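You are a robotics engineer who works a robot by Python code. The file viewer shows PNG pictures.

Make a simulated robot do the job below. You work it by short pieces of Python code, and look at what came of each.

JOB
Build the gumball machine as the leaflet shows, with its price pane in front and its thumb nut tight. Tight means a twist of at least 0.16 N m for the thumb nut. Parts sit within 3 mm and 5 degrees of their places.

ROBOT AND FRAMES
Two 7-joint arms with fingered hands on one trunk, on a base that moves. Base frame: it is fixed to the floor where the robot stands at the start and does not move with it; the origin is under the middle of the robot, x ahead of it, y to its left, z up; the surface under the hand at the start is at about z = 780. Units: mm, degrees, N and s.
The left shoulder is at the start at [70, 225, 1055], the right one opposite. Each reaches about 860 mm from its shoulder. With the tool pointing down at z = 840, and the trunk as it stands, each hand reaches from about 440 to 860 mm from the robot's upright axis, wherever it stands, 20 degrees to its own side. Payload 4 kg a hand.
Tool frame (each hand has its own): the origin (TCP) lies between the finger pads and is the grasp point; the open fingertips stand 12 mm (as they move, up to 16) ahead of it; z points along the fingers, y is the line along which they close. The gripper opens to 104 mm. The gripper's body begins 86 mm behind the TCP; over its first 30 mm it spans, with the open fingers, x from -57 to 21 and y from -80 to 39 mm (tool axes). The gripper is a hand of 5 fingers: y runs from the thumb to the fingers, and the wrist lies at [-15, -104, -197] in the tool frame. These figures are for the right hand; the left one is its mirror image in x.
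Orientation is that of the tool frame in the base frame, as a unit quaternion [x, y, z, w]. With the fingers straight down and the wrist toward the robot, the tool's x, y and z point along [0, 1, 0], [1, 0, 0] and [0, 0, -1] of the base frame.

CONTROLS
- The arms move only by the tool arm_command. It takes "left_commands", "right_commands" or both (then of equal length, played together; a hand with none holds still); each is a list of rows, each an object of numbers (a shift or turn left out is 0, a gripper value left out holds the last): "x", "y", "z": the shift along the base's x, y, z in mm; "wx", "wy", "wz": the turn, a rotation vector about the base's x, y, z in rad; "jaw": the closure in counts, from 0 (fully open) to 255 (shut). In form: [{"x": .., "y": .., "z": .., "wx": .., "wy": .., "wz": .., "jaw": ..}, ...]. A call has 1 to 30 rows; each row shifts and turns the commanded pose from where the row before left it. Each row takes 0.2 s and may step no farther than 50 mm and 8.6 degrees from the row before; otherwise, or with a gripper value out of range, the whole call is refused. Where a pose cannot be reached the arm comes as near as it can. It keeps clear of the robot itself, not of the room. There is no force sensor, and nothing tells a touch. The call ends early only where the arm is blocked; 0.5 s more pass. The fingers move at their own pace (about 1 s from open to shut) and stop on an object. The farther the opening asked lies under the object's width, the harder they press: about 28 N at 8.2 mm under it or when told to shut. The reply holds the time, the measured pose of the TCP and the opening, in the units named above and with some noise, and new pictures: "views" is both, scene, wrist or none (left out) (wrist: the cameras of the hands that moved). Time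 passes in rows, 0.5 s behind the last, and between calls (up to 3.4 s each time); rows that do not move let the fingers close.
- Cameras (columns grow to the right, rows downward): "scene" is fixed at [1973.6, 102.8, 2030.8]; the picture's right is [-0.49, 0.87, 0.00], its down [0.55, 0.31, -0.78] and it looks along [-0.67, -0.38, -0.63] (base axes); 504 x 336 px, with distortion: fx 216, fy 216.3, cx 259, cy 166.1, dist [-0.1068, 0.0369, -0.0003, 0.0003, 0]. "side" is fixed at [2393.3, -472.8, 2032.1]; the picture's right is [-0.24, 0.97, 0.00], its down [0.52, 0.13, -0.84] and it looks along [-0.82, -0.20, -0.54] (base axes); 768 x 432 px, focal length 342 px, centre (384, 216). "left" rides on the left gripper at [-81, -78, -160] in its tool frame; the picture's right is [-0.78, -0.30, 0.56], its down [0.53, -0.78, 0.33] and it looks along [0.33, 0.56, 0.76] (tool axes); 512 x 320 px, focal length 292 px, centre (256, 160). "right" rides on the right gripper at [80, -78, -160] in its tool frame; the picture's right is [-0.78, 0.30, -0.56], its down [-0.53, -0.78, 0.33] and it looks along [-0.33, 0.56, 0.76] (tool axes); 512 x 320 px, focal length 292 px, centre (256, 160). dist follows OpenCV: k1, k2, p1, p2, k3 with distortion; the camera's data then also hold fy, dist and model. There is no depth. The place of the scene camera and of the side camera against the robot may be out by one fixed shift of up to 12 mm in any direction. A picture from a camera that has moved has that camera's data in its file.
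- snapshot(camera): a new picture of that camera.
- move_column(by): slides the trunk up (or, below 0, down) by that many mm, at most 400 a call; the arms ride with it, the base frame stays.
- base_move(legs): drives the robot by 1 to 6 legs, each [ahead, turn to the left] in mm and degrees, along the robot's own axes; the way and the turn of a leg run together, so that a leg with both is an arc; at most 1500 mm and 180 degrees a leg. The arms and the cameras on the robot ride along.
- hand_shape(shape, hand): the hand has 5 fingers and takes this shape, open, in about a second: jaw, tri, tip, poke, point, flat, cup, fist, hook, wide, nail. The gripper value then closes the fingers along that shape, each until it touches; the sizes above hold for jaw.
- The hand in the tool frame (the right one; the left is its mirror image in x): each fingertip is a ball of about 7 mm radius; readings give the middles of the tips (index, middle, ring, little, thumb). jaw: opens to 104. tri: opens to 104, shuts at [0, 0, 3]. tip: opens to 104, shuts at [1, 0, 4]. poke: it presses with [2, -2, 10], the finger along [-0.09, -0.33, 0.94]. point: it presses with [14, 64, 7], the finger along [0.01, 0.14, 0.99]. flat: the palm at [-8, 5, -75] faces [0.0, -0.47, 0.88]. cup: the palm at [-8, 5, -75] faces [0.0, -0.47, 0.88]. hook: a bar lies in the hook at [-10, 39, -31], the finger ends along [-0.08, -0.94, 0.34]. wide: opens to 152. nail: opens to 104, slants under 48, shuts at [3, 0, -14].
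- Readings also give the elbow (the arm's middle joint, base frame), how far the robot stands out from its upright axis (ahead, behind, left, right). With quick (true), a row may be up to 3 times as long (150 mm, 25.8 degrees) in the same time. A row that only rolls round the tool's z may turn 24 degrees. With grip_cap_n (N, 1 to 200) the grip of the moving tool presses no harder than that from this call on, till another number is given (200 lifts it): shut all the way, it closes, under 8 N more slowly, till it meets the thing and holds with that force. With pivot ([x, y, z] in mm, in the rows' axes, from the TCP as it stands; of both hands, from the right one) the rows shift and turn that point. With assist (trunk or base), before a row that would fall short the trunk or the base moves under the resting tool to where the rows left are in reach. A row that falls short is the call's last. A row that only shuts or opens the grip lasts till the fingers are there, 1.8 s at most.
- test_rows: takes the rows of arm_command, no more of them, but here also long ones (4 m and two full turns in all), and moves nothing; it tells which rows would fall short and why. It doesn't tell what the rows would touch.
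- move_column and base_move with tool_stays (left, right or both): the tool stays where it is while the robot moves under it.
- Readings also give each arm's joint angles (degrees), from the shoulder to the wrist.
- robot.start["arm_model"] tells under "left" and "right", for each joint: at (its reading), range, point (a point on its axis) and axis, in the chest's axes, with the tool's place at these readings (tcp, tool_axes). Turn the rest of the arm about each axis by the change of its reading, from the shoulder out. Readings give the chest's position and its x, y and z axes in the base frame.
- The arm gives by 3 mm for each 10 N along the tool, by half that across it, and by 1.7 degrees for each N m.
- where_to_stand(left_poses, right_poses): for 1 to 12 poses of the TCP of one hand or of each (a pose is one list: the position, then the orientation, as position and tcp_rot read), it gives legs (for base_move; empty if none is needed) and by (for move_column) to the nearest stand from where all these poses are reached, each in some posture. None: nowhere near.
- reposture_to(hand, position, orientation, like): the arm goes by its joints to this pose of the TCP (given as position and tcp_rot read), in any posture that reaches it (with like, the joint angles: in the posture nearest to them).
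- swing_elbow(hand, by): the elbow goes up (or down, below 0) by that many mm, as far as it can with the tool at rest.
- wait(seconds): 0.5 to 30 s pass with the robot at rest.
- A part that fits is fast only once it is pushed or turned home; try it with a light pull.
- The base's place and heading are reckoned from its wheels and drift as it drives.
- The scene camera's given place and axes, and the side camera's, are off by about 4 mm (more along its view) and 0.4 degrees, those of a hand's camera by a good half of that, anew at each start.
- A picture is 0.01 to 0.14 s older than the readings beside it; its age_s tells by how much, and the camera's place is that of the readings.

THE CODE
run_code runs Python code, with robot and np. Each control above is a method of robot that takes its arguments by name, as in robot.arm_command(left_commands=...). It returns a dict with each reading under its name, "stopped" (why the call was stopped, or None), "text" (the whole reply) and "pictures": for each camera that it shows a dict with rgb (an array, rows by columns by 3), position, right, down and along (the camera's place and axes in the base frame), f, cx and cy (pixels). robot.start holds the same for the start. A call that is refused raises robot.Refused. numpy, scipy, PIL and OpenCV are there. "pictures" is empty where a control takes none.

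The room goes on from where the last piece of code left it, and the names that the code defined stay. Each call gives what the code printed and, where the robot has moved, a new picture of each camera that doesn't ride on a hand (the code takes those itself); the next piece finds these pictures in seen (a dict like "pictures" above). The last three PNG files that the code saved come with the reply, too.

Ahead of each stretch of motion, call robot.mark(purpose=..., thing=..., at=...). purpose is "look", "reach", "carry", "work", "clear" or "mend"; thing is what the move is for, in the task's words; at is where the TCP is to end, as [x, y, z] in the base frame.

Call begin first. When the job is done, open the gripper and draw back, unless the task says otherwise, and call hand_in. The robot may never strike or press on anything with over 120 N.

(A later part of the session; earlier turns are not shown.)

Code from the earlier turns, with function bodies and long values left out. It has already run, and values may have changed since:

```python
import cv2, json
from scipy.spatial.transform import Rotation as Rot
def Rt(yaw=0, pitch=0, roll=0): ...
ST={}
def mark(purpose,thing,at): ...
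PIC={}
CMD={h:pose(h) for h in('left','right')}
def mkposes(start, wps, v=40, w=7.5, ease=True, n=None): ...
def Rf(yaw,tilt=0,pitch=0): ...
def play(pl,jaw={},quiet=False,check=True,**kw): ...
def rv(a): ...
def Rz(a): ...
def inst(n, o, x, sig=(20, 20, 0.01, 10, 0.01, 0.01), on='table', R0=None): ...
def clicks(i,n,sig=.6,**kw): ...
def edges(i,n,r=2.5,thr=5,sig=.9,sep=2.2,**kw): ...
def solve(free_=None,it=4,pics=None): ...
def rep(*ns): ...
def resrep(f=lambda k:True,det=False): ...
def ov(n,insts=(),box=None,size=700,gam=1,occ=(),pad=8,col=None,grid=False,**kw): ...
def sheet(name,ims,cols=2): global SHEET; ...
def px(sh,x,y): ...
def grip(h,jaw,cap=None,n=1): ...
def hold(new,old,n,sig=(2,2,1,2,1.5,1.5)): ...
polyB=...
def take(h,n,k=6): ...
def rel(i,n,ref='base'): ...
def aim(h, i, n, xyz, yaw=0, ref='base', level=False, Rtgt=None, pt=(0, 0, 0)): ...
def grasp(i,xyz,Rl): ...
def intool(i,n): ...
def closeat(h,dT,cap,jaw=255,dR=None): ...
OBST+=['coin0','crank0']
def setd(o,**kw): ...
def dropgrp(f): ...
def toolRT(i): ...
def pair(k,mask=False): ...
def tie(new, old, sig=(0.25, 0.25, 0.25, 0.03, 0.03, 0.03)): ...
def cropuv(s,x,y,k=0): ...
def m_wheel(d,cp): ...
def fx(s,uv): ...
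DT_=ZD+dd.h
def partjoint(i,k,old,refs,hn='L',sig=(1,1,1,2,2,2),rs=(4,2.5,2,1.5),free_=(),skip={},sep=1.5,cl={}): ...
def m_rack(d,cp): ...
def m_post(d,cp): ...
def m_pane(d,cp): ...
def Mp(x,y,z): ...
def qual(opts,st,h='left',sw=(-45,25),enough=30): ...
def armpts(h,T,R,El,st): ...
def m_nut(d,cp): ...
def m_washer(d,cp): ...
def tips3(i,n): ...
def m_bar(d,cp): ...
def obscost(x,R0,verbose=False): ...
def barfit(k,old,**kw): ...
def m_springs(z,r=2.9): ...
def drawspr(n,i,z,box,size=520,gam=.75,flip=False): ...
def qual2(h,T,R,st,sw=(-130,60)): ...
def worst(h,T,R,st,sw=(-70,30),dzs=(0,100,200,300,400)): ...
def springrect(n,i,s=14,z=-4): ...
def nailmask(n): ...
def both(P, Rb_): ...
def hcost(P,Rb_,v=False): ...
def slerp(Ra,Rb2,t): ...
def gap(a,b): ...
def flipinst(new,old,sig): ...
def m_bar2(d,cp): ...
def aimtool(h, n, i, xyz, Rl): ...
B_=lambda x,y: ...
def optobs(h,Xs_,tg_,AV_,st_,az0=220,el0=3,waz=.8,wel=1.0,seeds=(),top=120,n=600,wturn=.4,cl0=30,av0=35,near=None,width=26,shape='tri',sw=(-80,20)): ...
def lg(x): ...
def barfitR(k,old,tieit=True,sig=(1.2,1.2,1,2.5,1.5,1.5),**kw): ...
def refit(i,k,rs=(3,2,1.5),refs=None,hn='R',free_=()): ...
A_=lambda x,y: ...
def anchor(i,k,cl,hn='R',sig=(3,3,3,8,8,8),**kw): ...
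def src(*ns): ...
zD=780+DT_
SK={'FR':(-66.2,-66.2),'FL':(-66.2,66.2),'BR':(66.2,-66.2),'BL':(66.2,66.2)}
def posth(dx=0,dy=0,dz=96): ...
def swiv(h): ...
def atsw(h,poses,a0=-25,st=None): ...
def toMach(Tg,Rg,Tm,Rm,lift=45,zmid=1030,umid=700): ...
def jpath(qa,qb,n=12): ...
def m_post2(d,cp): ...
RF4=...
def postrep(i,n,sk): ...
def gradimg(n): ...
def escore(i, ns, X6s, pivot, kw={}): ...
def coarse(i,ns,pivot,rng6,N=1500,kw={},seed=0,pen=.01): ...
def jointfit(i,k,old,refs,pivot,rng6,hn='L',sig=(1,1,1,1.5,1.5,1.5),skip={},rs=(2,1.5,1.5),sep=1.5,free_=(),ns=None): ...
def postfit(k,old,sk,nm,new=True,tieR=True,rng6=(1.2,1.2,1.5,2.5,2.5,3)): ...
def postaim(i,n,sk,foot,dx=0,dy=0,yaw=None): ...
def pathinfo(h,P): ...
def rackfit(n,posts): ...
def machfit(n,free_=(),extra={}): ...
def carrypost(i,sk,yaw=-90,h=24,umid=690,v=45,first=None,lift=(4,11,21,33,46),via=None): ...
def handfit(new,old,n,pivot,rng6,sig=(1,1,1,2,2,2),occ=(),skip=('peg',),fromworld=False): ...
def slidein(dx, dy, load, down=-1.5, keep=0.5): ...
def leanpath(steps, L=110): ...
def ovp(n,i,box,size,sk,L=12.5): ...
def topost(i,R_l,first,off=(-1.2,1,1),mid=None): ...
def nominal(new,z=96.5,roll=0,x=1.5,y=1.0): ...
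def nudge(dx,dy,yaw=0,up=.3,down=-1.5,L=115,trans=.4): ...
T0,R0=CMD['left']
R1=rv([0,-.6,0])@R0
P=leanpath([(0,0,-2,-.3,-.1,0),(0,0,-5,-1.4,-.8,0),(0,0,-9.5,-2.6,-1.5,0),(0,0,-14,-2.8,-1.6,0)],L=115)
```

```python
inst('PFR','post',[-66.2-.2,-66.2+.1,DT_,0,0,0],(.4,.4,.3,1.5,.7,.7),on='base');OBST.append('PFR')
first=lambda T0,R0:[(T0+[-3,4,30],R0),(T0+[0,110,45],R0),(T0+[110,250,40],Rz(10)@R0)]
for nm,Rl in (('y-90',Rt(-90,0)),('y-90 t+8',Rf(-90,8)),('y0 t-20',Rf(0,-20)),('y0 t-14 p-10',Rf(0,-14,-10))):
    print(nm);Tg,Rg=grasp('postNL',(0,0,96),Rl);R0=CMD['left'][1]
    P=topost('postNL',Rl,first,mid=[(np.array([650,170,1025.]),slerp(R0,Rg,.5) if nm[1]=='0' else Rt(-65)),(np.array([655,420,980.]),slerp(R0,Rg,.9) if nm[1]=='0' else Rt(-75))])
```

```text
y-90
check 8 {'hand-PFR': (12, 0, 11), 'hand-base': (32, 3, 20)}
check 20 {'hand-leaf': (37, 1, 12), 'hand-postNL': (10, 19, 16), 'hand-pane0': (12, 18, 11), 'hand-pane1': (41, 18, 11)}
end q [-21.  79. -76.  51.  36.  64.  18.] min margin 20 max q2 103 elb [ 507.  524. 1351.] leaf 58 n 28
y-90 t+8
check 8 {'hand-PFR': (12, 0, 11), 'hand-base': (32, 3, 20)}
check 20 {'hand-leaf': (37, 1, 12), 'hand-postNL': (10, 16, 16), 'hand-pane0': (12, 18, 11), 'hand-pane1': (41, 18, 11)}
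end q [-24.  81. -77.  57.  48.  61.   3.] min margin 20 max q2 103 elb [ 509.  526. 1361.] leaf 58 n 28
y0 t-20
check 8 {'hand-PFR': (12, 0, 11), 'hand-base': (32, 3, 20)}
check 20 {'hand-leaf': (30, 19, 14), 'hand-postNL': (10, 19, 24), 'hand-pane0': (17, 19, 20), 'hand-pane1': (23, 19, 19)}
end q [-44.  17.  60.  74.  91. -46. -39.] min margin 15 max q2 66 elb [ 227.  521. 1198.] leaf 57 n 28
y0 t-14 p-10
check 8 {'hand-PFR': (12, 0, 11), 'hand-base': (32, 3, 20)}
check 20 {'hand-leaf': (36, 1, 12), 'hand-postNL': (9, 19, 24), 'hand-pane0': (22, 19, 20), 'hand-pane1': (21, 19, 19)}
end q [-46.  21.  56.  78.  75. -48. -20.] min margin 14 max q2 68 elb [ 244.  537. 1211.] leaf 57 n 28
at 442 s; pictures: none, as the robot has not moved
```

```python
Rl=Rf(0,-20);Tg,Rg=grasp('postNL',(0,0,96),Rl);R0=CMD['left'][1]
P=topost('postNL',Rl,lambda T0,R0:[(T0+[-4,4,30],R0),(T0+[-6,110,45],R0),(T0+[115,245,40],Rz(10)@R0)],off=(-1,2.6,-1),mid=[(np.array([665,170,1025.]),slerp(R0,Rg,.5)),(np.array([665,420,980.]),slerp(R0,Rg,.9))])
mark('clear','post',CMD['left'][0]+[0,0,32]);grip('left',152)
mark('reach','post',P[-1][0]);play({'left':P});print('swivel',swiv('left'))
pair(175);tie('R175','R174')
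rackfit('L175',['postNL']);print(intool('postNL','L175'));tips3('postNL','L175')
RF4['PFR']=dict(skip=('peg',),sep=1.5)
machfit('R175',('p_PFR',));rep('p_PFR')
sheet('a.png',[ov('L175',['postNL','rack'],(215,150,365,300),800,gam=.8),ov('R175',['PFR'],(0,0,260,220),800,gam=.8)],2)
```

```text
check 8 {'hand-PFR': (12, 0, 11)}
check 21 {'hand-leaf': (30, 20, 14), 'hand-postNL': (10, 20, 24), 'hand-pane0': (16, 20, 20), 'hand-pane1': (21, 20, 19)}
end q [-44.  17.  60.  73.  92. -45. -39.] min margin 14 max q2 69 elb [ 229.  522. 1198.] leaf 56 n 29
left w 41.7 [[0.5, 28.0, 4.5], [8.7, -3.6, -47.1], [24.6, -7.2, -56.6], [37.6, -8.1, -62.6], [-0.2, -29.3, 3.3]] t 444.0 None {}
EXTRA {"left joints allow a turn about the tool's z of": [60.0, -190.0]}
left at [591.4 559.7 892.1] ypr [  0.1  -0.2 -20. ] err [ 0.3 -2.   0.1] [-0.   0.3 -0.1] w 41.7 q [-45, 17, 58, 73, 93, -44, -39] elb [ 228  525 1201] {'cam': 728, 'wrist': 790, 'fore': 729, 'leaf': 94} n 29 t 450.3
swivel -21
('postNL', 'L175', 'e') 81 med|r| 0.33 ; ('rack', 'L175', 'e') 309 med|r| 0.14 ; 
L175 seen-cmd [ 0.08 -1.87 -1.02] [ 0.14  0.25 -0.2 ] reads [ 0.3 -2.   0.1] [ 0.1 -2.1  0.6]
(array([-0.12,  1.53, 92.49]), array([ -0.2 ,  -0.25, -19.86]))
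tips in part [[27.9, 0.4, 88.0], [-3.5, 25.7, 133.8], [-29.4, 0.3, 89.6]]
p_PFR [-67.04 -66.32 138.73  -1.87   0.08   0.1 ] +- [0.29 0.21 0.25 0.31 0.16 0.21]
at 450 s; pictures: scene, side, a.png
```

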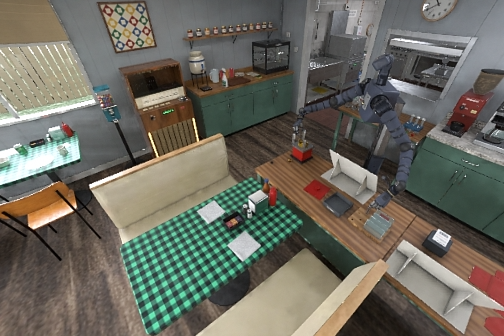

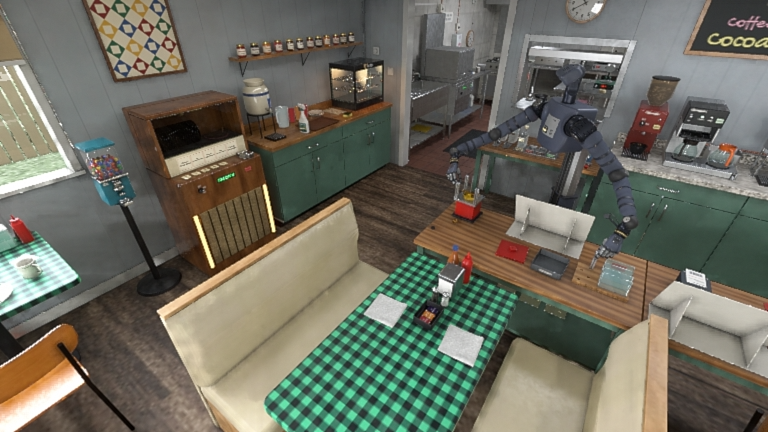

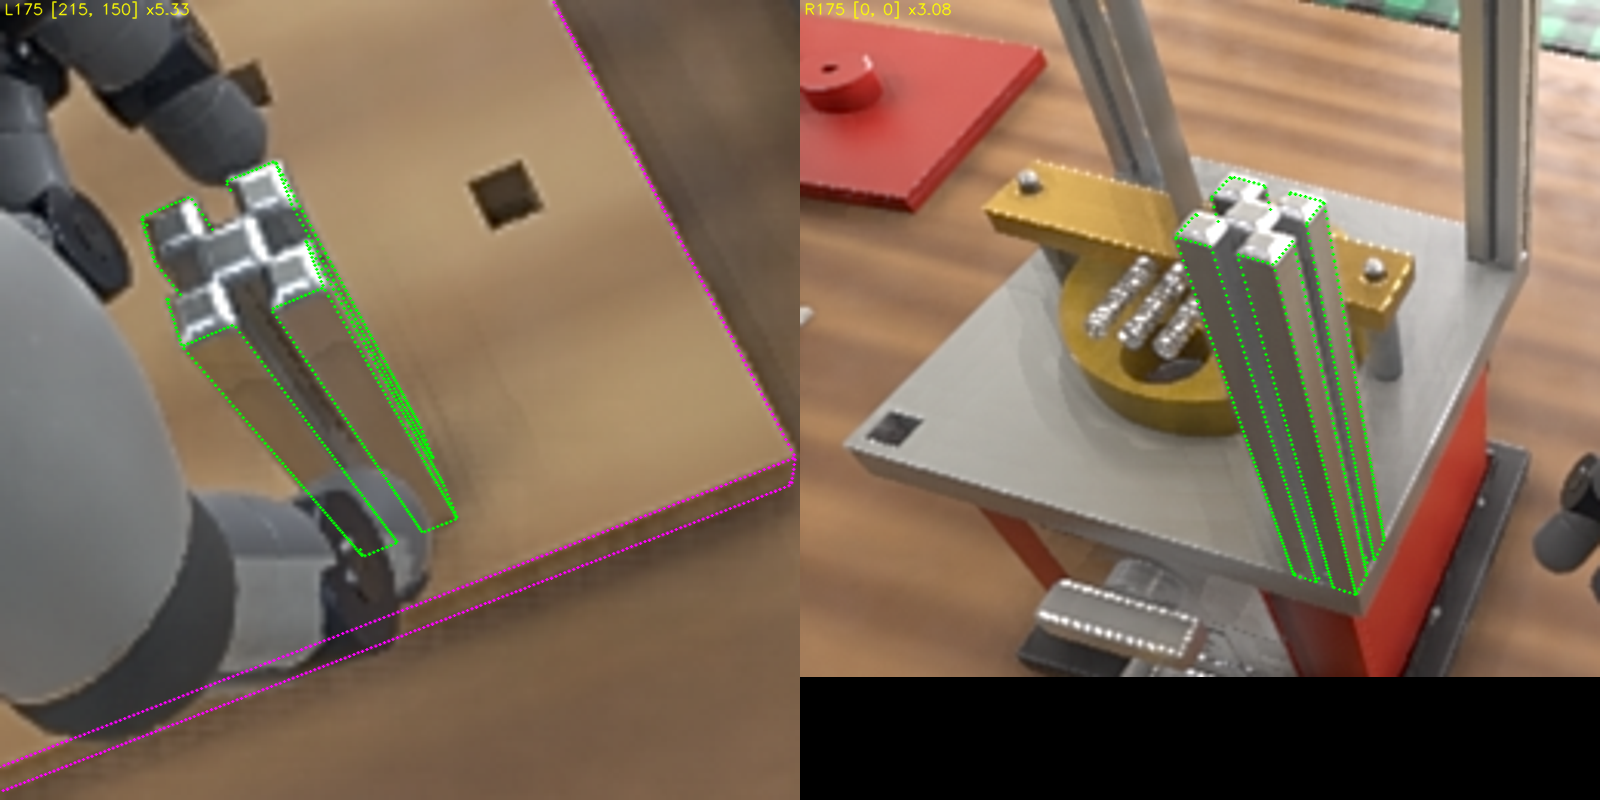

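```python
closeat('left',np.array([2.2,.8,.5]),16)
take('left','L176');rackfit('L176',[])
handfit('pD176','postNL','L176',(0,0,-5),(.6,.6,.3,3.5,3.5,4),skip=('peg','b'),fromworld=True);print(rel('pD176','L176','postNL'))
OBST.remove('postNL');nominal('pD0',94,-20)
P=carrypost('pD0','FL',h=26,lift=(4,11,21,33,46),umid=655,first=[(np.array([650,420,1005.]),Rf(-10,-20))],via=lambda Tm,R0,Rm:[(Tm+[140,150,22],slerp(R0,Rm,.88)),(Tm+[30,70,18],Rm),(Tm+[2,12,10],Rm)])
sheet('a.png',[ov('L176',['pD176','rack'],(215,150,365,300),800,gam=.8)],2)
```

```text
left w 11.3 [[-4.0, 9.8, 4.4], [7.9, -2.5, -52.7], [23.7, -7.0, -61.5], [34.5, -8.2, -67.2], [0.1, -15.3, 1.7]] t 452.3 None
('rack', 'L176', 'e') 360 med|r| 0.11 ; 
L176 seen-cmd [ 0.41 -0.36 -1.97] [ 0.1   0.15 -0.22] reads [-0.7 -0.1 -1.9] [ 1.5 -1.6 -1.9]
coarse [ 0.04 -0.6  -0.21  0.6   5.49  3.38] gain 1.24
('pD176', 'L176', 'e') 52 med|r| 0.47 ; 
TCP in part [-6.97  6.01 91.85] [ -4.47   5.57 -20.12]
tips in part [[2.6, -0.0, 90.1], [-12.0, 32.0, 138.2], [-22.0, 6.7, 88.7]]
(array([ 0.61, -1.26, -0.12]), array([4.3 , 5.69, 0.67]))
check 23 {'held-rack': (21, 0, ''), 'held-deckM': (14, 22, ''), 'held-bodyM': (28, 22, ''), 'held-wheelM': (22, 22, '')}
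end q [ 21.  18. -34. 101.  49. -69.  -1.] min margin 15 max q2 47 elb [ 441.  258. 1137.] leaf 44 n 26
to right hand 173
at 452 s; pictures: scene, side, a.png
```

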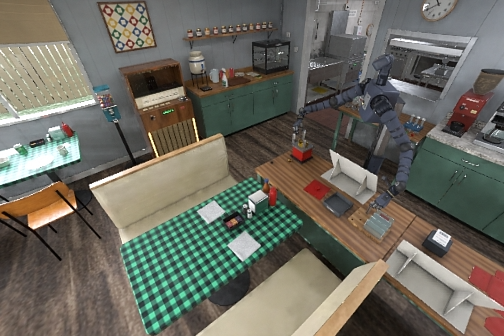

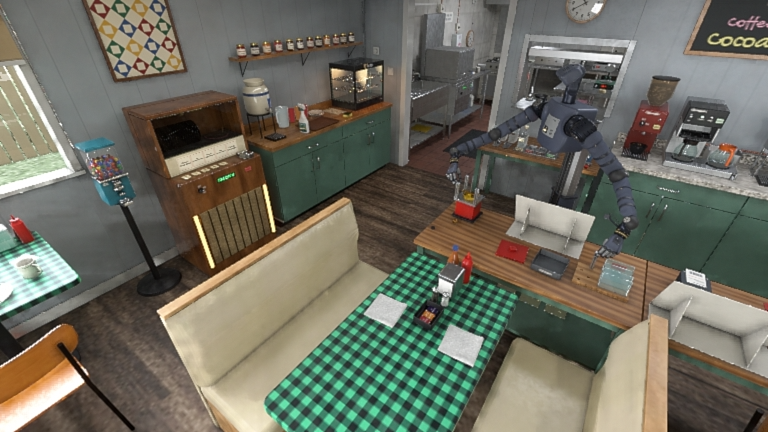

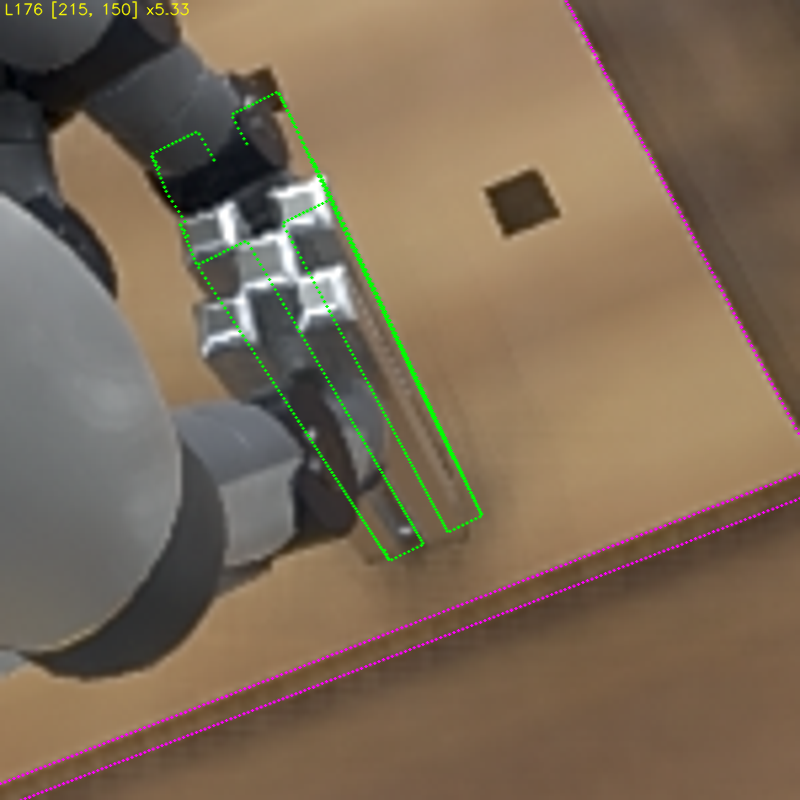

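```python
dropgrp(lambda q:q[0]=='pD176');hold('pD176','postNL','L176',(.7,.7,.3,4,4,4))
clicks('pD176','L176',sig=.4,top=px('a',265,257),cBR=px('a',301,201),cBL=px('a',207,229),cFL=px('a',227,325),cFR=px('a',323,292));solve(['p_pD176'],pics=['L176'],it=10)
for r_ in (2,1.5): edges('pD176','L176',r=r_,sep=1.5,skip=('peg',));solve(['p_pD176'],pics=['L176'],it=2)
resrep(lambda k:k[0]=='pD176');print(intool('pD176','L176'),rel('pD176','L176','postNL'));tips3('pD176','L176')
sheet('a.png',[ov('L176',['pD176','rack'],(215,150,365,300),800,gam=.8)],2)
```

```text
('pD176', 'L176', 'c') 10 med|r| 0.41 ; ('pD176', 'L176', 'e') 92 med|r| 0.40 ; 
(array([ 2.27,  4.95, 92.08]), array([  6.44,  -0.16, -20.98])) (array([-0.39,  0.92, -0.13]), array([-6.65,  0.11,  1.08]))
tips in part [[12.6, 0.8, 89.4], [-3.0, 30.8, 138.5], [-12.9, 2.7, 90.5]]
at 452 s; pictures: a.png
```

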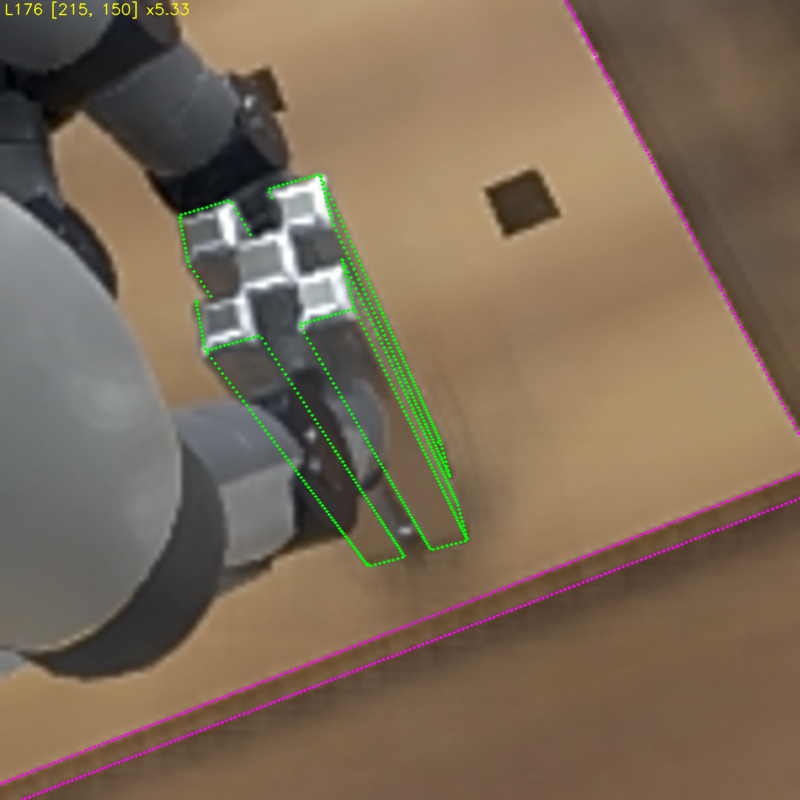

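```python
mark('carry','post',Mp(-66.2,66.2,zD+94))
T0,R0=CMD['left'];play({'left':[(T0+[0,.5,z],R0) for z in (4,10,17)]})
take('left','L177');T_,R_=toolRT('pD176');inst('pD177','post',[*T_,0,0,0],(2,2,1,4,4,4),on='tool',R0=R_);print(ST['left_fingertips'])
sheet('a.png',[ov('L177',['pD177'],(215,150,365,300),800,gam=.8),ov('L177',[],(215,150,365,300),800,gam=.8)],2)
```

```text
EXTRA {"left joints allow a turn about the tool's z of": [70.0, -190.0]}
left at [592.8 562.5 909.9] ypr [ -0.   -0.2 -19.9] err [-0.5 -0.4  0.4] [ 0.2  0.3 -0.3] w 10.1 q [-47, 18, 59, 76, 92, -45, -36] elb [ 225  532 1209] {'cam': 731, 'wrist': 792, 'fore': 737, 'leaf': 103} n 3 t 453.2
[[-1.1, 10.1, 4.1], [8.0, -2.9, -59.7], [25.0, -4.7, -65.0], [37.5, -6.0, -69.1], [-0.6, -15.7, 3.1]]
at 453 s; pictures: scene, side, a.png
```

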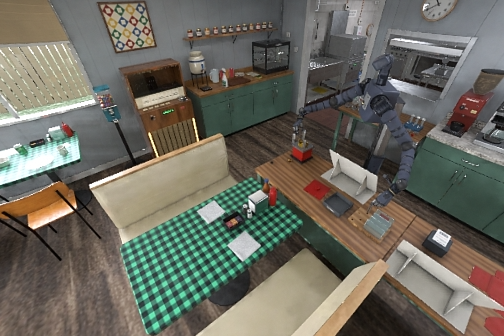

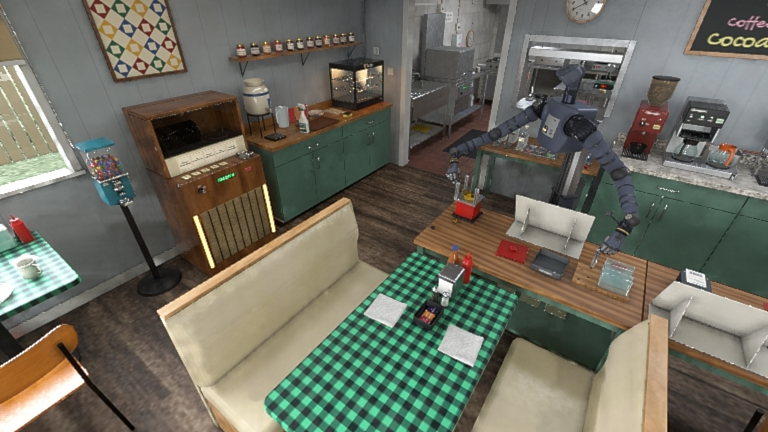

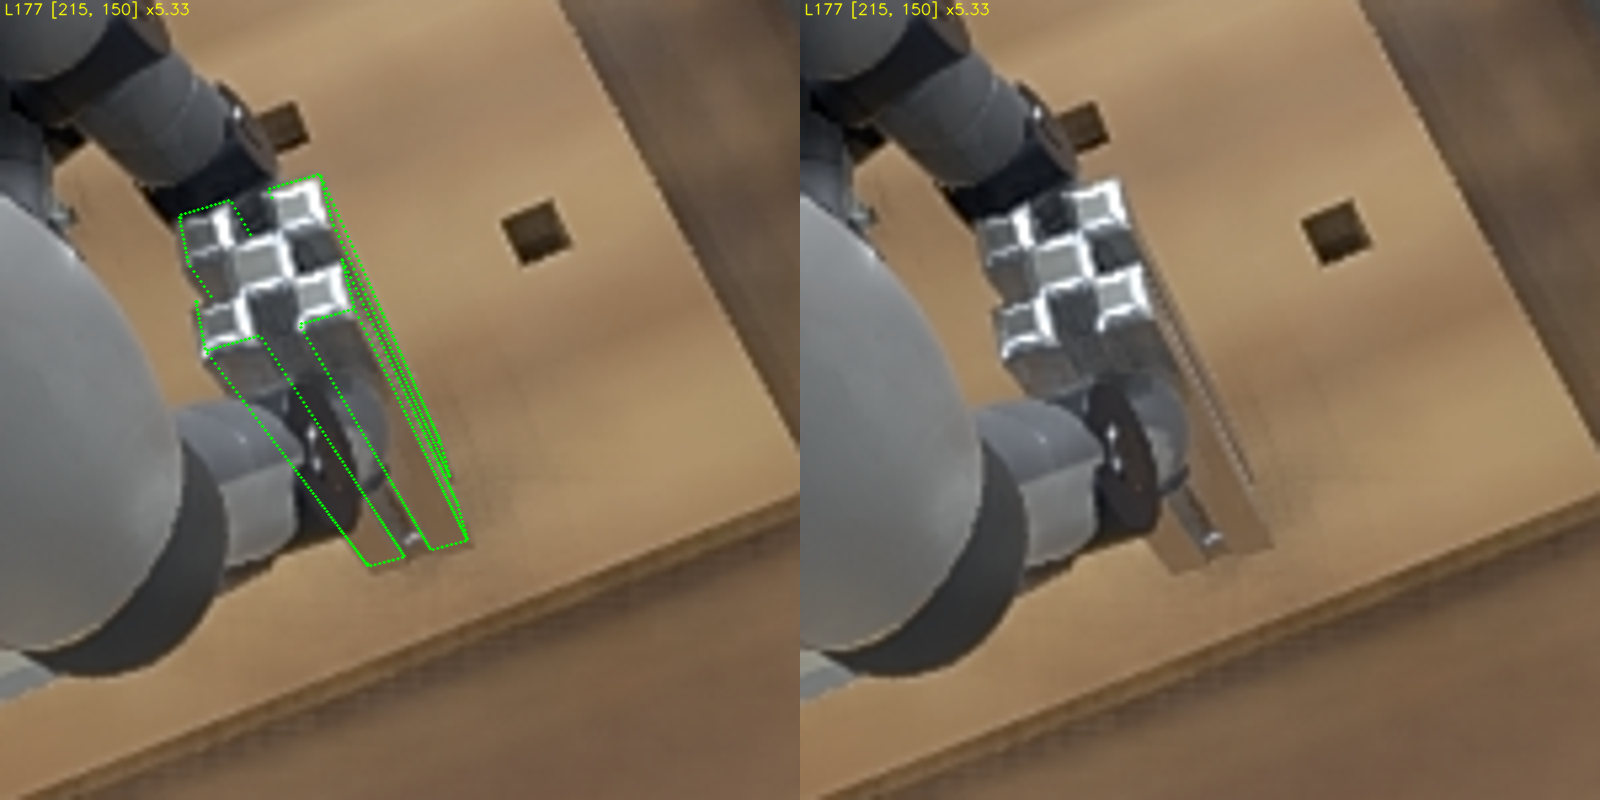

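```python
for r_ in (2.5,2,1.5): edges('pD177','L177',r=r_,sep=1.5,skip=('peg',));solve(['p_pD177'],pics=['L177'],it=2)
print(intool('pD177','L177'));T_,R_=toolRT('pD177');inst('pD0','post',[*(T_+R_@[0,0,-1.5]),0,0,0],(1,1,1,3,3,3),on='tool',R0=R_)
P=carrypost('pD0','FL',h=25,lift=(8,22),umid=655,first=[(np.array([645,440,995.]),Rf(-10,-20))],via=lambda Tm,R0,Rm:[(Tm+[140,150,22],slerp(R0,Rm,.88)),(Tm+[30,70,18],Rm),(Tm+[2,12,10],Rm)])
play({'left':P});print('swivel',swiv('left'))
postfit(178,'pD0','FL','pD',rng6=(2.5,2.5,3,4,4,5));print(ST['left_fingertips']);tips3('pD178','L178')
sheet('a.png',[ov('L178',['pD178','deckM','barM'],(0,0,512,320),900,gam=.8),ov('R178',['pD178','deckM','barM'],(0,0,512,320),900,gam=.8)],2)
```

```text
(array([ 2.56,  4.34, 91.96]), array([  5.3 ,   0.81, -20.61]))
check 20 {'held-deckM': (13, 19, ''), 'hand-base': (35, 19, 19), 'held-bodyM': (27, 19, ''), 'held-wheelM': (22, 19, '')}
end q [ 20.  17. -33. 102.  44. -70.   5.] min margin 15 max q2 46 elb [ 432.  257. 1133.] leaf 43 n 23
to right hand 171
EXTRA {"left joints allow a turn about the tool's z of": [170.0, -80.0]}
left at [ 391.3 -151.6 1037.5] ypr [-87.1   0.9 -20.8] err [ 1.6 -0.   0.9] [-0.1  0.1 -0.3] w 8.7 q [21, 19, -36, 102, 46, -68, 6] elb [ 446  259 1144] {'cam': 182, 'wrist': 74, 'fore': 162, 'leaf': 54} n 23 t 458.3
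swivel -60
coarse [ 1.05 -1.87 -1.01 -0.35  0.06  5.39] gain 1.28
('deckM', 'L178', 'e') 69 med|r| 0.43 ; ('deckM', 'R178', 'e') 288 med|r| 0.21 ; ('pD178', 'L178', 'e') 58 med|r| 0.49 ; ('pD178', 'R178', 'e') 116 med|r| 0.37 ; 
L178 seen-cmd [ 2.15 -1.08  1.5 ] [-0.11  0.2  -0.22] reads [ 1.6 -0.   0.9] [ 2.6 -0.9  1.2]
tip [-0.75  0.03 12.96] foot [-0.6   0.   24.96] top [  0.74  -0.24 133.45] yaw 3.19 | in tool [ 2.17  5.29 95.08] [  1.87   1.1  -20.12]
[[-2.1, 8.9, 4.9], [7.6, -2.2, -58.9], [25.4, -4.3, -64.9], [37.0, -5.0, -71.6], [-1.8, -15.9, 2.7]]
tips in part [[11.3, 1.9, 91.4], [-1.9, 32.6, 147.7], [-13.6, 2.2, 92.9]]
at 458 s; pictures: scene, side, b.png, a.png
```

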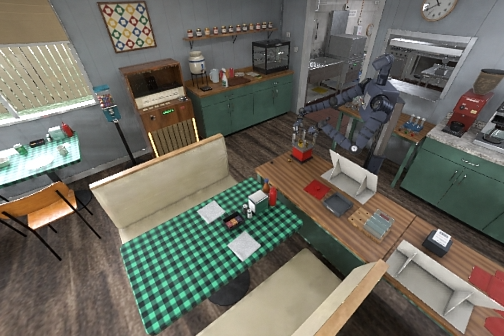

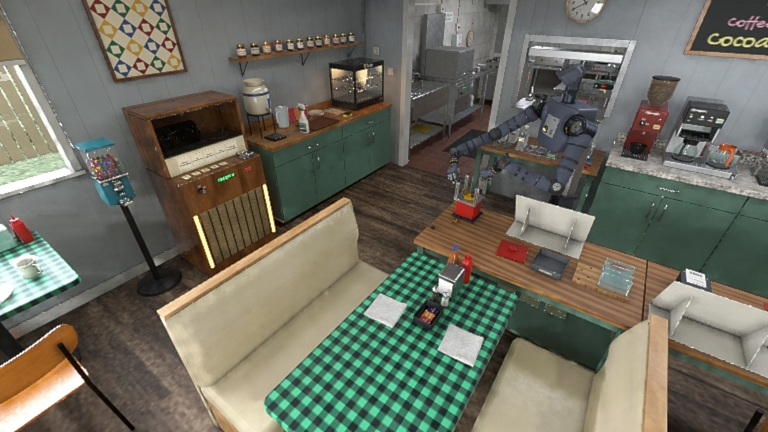

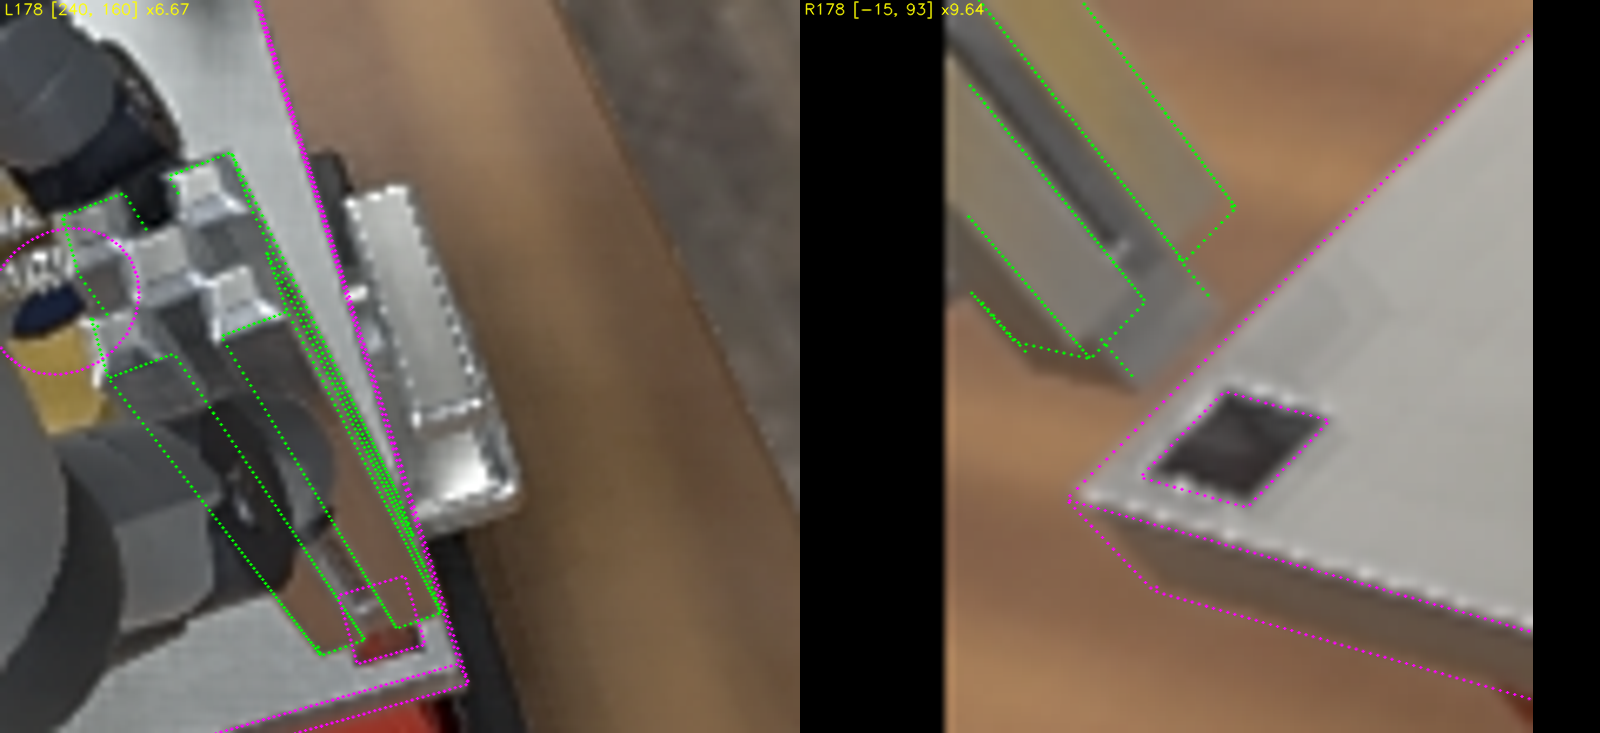

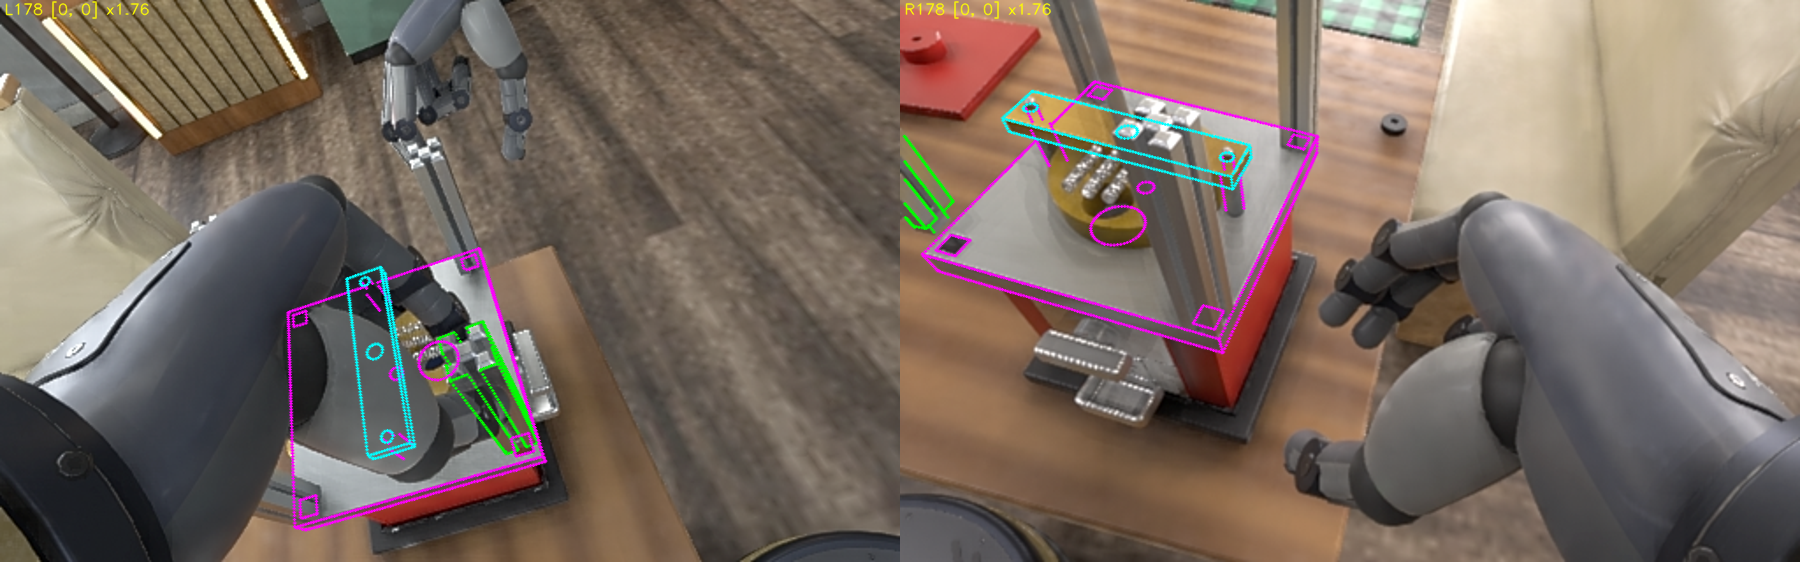

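```python
m=np.ones((320,512),np.uint8);cv2.fillPoly(m,[polyB.astype(np.int32)],0);m[165:275,246:330]=1
for q in ([(0,200),(60,330),(75,430),(190,415),(210,388),(275,388),(335,435),(340,520),(295,590),(220,628),(105,690),(0,733)],[(0,0),(125,0),(190,140),(130,185),(50,205),(0,190)]):
    cv2.fillPoly(m,[np.round([px('b',*p) for p in q]).astype(np.int32)],0)
MK_LP=m.copy();PIC['L178']['mask']=m.copy()
_pair=pair
def postfit(k,old,sk,nm,new=True,tieR=True,rng6=(1.2,1.2,1.5,2.5,2.5,3),mask=None):
    if new:
        prev=sorted([n for n in PIC if n.startswith('R') and n[1:].isdigit() and int(n[1:])<k],key=lambda n:int(n[1:]))[-1];pair(k)
        if tieR: tie('R%d'%k,prev,(.5,.5,.5,.05,.05,.05))
    if mask is not None: PIC['L%d'%k]['mask']=mask.copy()
    i='%s%d'%(nm,k);jointfit(i,k,old,RF4,(0,0,93),rng6,skip={'R':(),'L':('peg',)},sep=1.2);postrep(i,'L%d'%k,sk)
    X=Mp(*SK[sk],zD+10);sheet('b.png',[ov('L%d'%k,[i,'deckM'],(240,160,360,270),800,gam=.8),ov('R%d'%k,[i,'deckM'],(0,90,66,156),733,gam=.8)],2);return i
setd('post',p=4.5) if False else None
T_,R_=toolRT('pD178');inst('pDx','post',[*T_,0,0,0],(1,1,1,2,2,2),on='tool',R0=R_)
postfit(178,'pDx','FL','pD',new=False,mask=MK_LP);tips3('pD178','L178')
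```

```text
Traceback (most recent call last):
  File "code364", line 3, in <module>
    cv2.fillPoly(m,[np.round([px('b',*p) for p in q]).astype(np.int32)],0)
                              ~~^^^^^^^^
IndexError: list index out of range
at 458 s; pictures: none, as the robot has not moved
```

```python
m=np.ones((320,512),np.uint8);cv2.fillPoly(m,[polyB.astype(np.int32)],0);m[165:275,246:330]=1
for q in ([(0,200),(60,330),(75,430),(190,415),(210,388),(275,388),(335,435),(340,520),(295,590),(220,628),(105,690),(0,730)],[(0,0),(125,0),(190,140),(130,185),(50,205),(0,190)]):
    cv2.fillPoly(m,[np.round([px('b',*p) for p in q]).astype(np.int32)],0)
MK_LP=m.copy()
def postfit(k,old,sk,nm,new=True,tieR=True,rng6=(1.2,1.2,1.5,2.5,2.5,3),mask=None):
    if new:
        prev=sorted([n for n in PIC if n.startswith('R') and n[1:].isdigit() and int(n[1:])<k],key=lambda n:int(n[1:]))[-1];pair(k)
        if tieR: tie('R%d'%k,prev,(.5,.5,.5,.05,.05,.05))
    if mask is not None: PIC['L%d'%k]['mask']=mask.copy()
    i='%s%d'%(nm,k);jointfit(i,k,old,RF4,(0,0,93),rng6,skip={'R':('peg',),'L':('peg',)},sep=1.2);postrep(i,'L%d'%k,sk)
    X=Mp(*SK[sk],zD+10);sheet('b.png',[ov('L%d'%k,[i,'deckM'],(240,160,360,270),800,gam=.8),ov('R%d'%k,[i,'deckM'],(0,90,66,156),733,gam=.8)],2);return i
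T_,R_=toolRT('pD178');inst('pDx','post',[*T_,0,0,0],(1,1,1,2,2,2),on='tool',R0=R_)
postfit(178,'pDx','FL','pD',new=False,mask=MK_LP);tips3('pD178','L178')
```

```text
coarse [ 0.24 -0.7   0.54  0.06  0.17  2.87] gain 1.05
('deckM', 'L178', 'e') 82 med|r| 0.40 ; ('deckM', 'R178', 'e') 289 med|r| 0.21 ; ('pD178', 'L178', 'e') 78 med|r| 0.33 ; ('pD178', 'R178', 'e') 113 med|r| 0.30 ; 
L178 seen-cmd [ 2.18 -1.06  1.63] [-0.11  0.2  -0.24] reads [ 1.6 -0.   0.9] [ 2.6 -0.9  1.2]
tip [-0.52  0.42 14.16] foot [-0.4   0.42 26.16] top [  0.75   0.36 134.65] yaw 3.93 | in tool [ 2.79  5.22 94.  ] [  1.12   0.99 -20.22]
tips in part [[11.8, 1.7, 90.3], [-0.9, 32.6, 146.6], [-13.0, 2.3, 91.8]]
at 458 s; pictures: b.png
```

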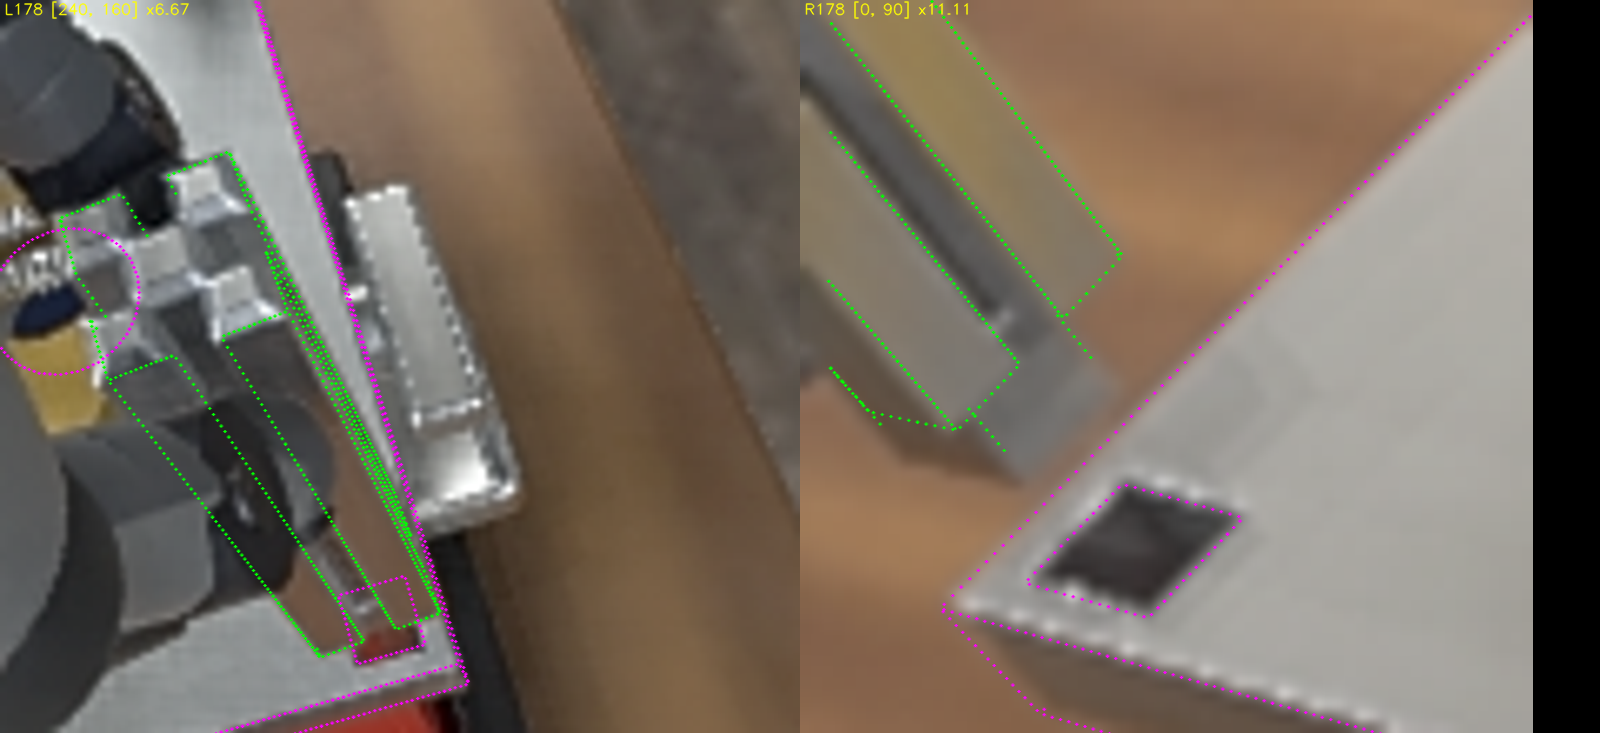

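```python
def postaim2(i,n,sk,foot,dx,dy,lu=0,lv=0):
    a=rel(i,n)[1][0];Rt_=rv([-lv,lu,0])@Rz(round(a/90)*90)
    tg=aim('left',i,n,(SK[sk][0]+dx,SK[sk][1]+dy,DT_+foot-12),level=True,Rtgt=Rt_,pt=(0,0,-12));print('step',(tg[0]-CMD['left'][0]).round(2),np.degrees(Rot.from_matrix(tg[1]@CMD['left'][1].T).as_rotvec()).round(2));return tg
tg=postaim2('pD178','L178','FL',15.3,-.4,-1.0,0,2.5)
play({'left':mkposes(CMD['left'],[tg],n=3)})
postfit(179,'pD178','FL','pD',mask=MK_LP);tips3('pD179','L179')
```

```text
step [ -0.97   3.01 -10.85] [-2.58 -0.59 -3.92]
EXTRA {"left joints allow a turn about the tool's z of": [170.0, -90.0]}
left at [ 389.2 -149.7 1026.4] ypr [-90.5   3.2 -20.2] err [ 0.6 -1.2  0.6] [0.2 0.1 0.3] w 8.7 q [20, 20, -36, 100, 50, -65, 0] elb [ 446  265 1140] {'cam': 179, 'wrist': 72, 'fore': 158, 'leaf': 50} n 3 t 459.2
coarse [ 0.36 -0.71  0.33 -0.08 -0.13  2.4 ] gain 1.04
('deckM', 'L179', 'e') 87 med|r| 0.39 ; ('deckM', 'R179', 'e') 277 med|r| 0.20 ; ('pD179', 'L179', 'e') 84 med|r| 0.30 ; ('pD179', 'R179', 'e') 179 med|r| 0.45 ; 
L179 seen-cmd [ 2.68 -1.47  1.34] [0.19 0.1  0.24] reads [ 0.6 -1.2  0.6] [ 3.6 -0.8  0.1]
tip [ 0.06 -0.89  3.14] foot [ 0.11 -0.42 15.13] top [  0.53   3.89 123.54] yaw 0.28 | in tool [ 2.81  4.95 93.81] [  1.31   0.94 -19.89]
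tips in part [[11.9, 1.5, 90.1], [-0.9, 32.1, 146.6], [-13.0, 2.0, 91.6]]
at 459 s; pictures: scene, side, b.png
```

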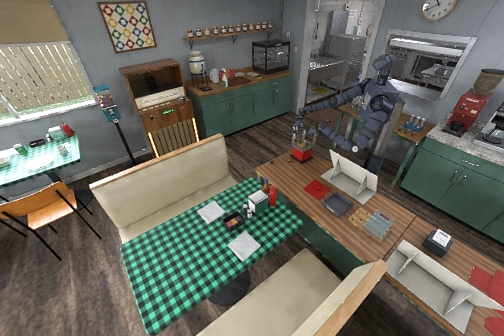

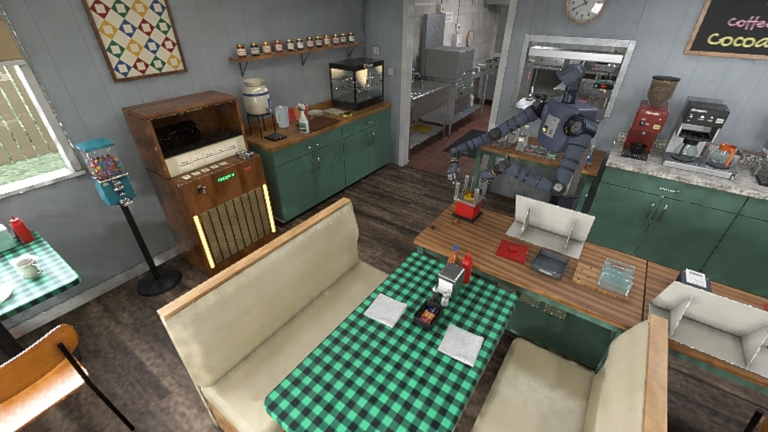

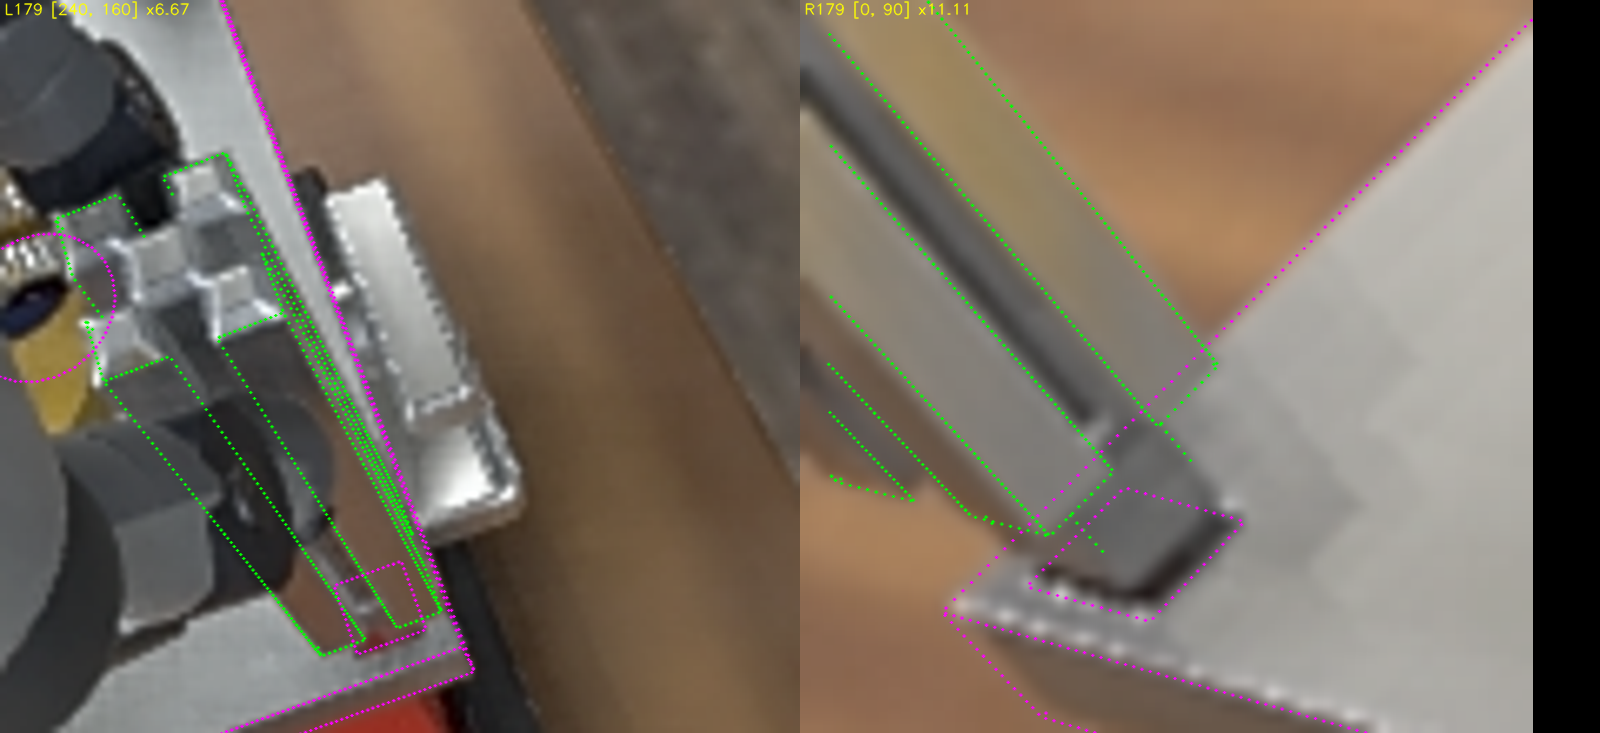

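```python
T0,R0=CMD['left']
play({'left':[(T0+[-.5,.4,-.9],R0),(T0+[-.5,1.2,-1.4],R0),(T0+[-.5,2.0,-1.9],R0),(T0+[-.5,2.0,-3.3],R0)]})
postfit(180,'pD179','FL','pD',mask=MK_LP);tips3('pD180','L180')
```

```text
EXTRA {"left joints allow a turn about the tool's z of": [170.0, -90.0]}
left at [ 389.  -147.7 1024.9] ypr [-90.6   3.5 -20.1] err [ 0.8 -1.2  2.4] [-0.1  0.   0.2] w 9.4 q [20, 20, -36, 101, 49, -64, 0] elb [ 443  270 1139] {'cam': 180, 'wrist': 74, 'fore': 159, 'leaf': 50} n 4 t 460.3
coarse [ 0.46 -0.56  0.6   0.97  0.71  1.72] gain 1.11
('deckM', 'L180', 'e') 80 med|r| 0.37 ; ('deckM', 'R180', 'e') 272 med|r| 0.22 ; ('pD180', 'L180', 'e') 73 med|r| 0.21 ; ('pD180', 'R180', 'e') 176 med|r| 0.41 ; 
L180 seen-cmd [ 1.75 -0.8   1.85] [0.01 0.1  0.22] reads [ 0.8 -1.2  2.4] [1.4 0.5 1.3]
tip [-0.09  2.45  0.62] foot [-0.16  2.82 12.62] top [ -0.8    6.2  121.06] yaw 0.01 | in tool [ 2.59  4.62 93.49] [  1.58   1.59 -20.45]
tips in part [[11.7, 1.2, 89.9], [-1.8, 32.2, 145.9], [-13.2, 1.6, 91.2]]
at 460 s; pictures: scene, side, b.png
```

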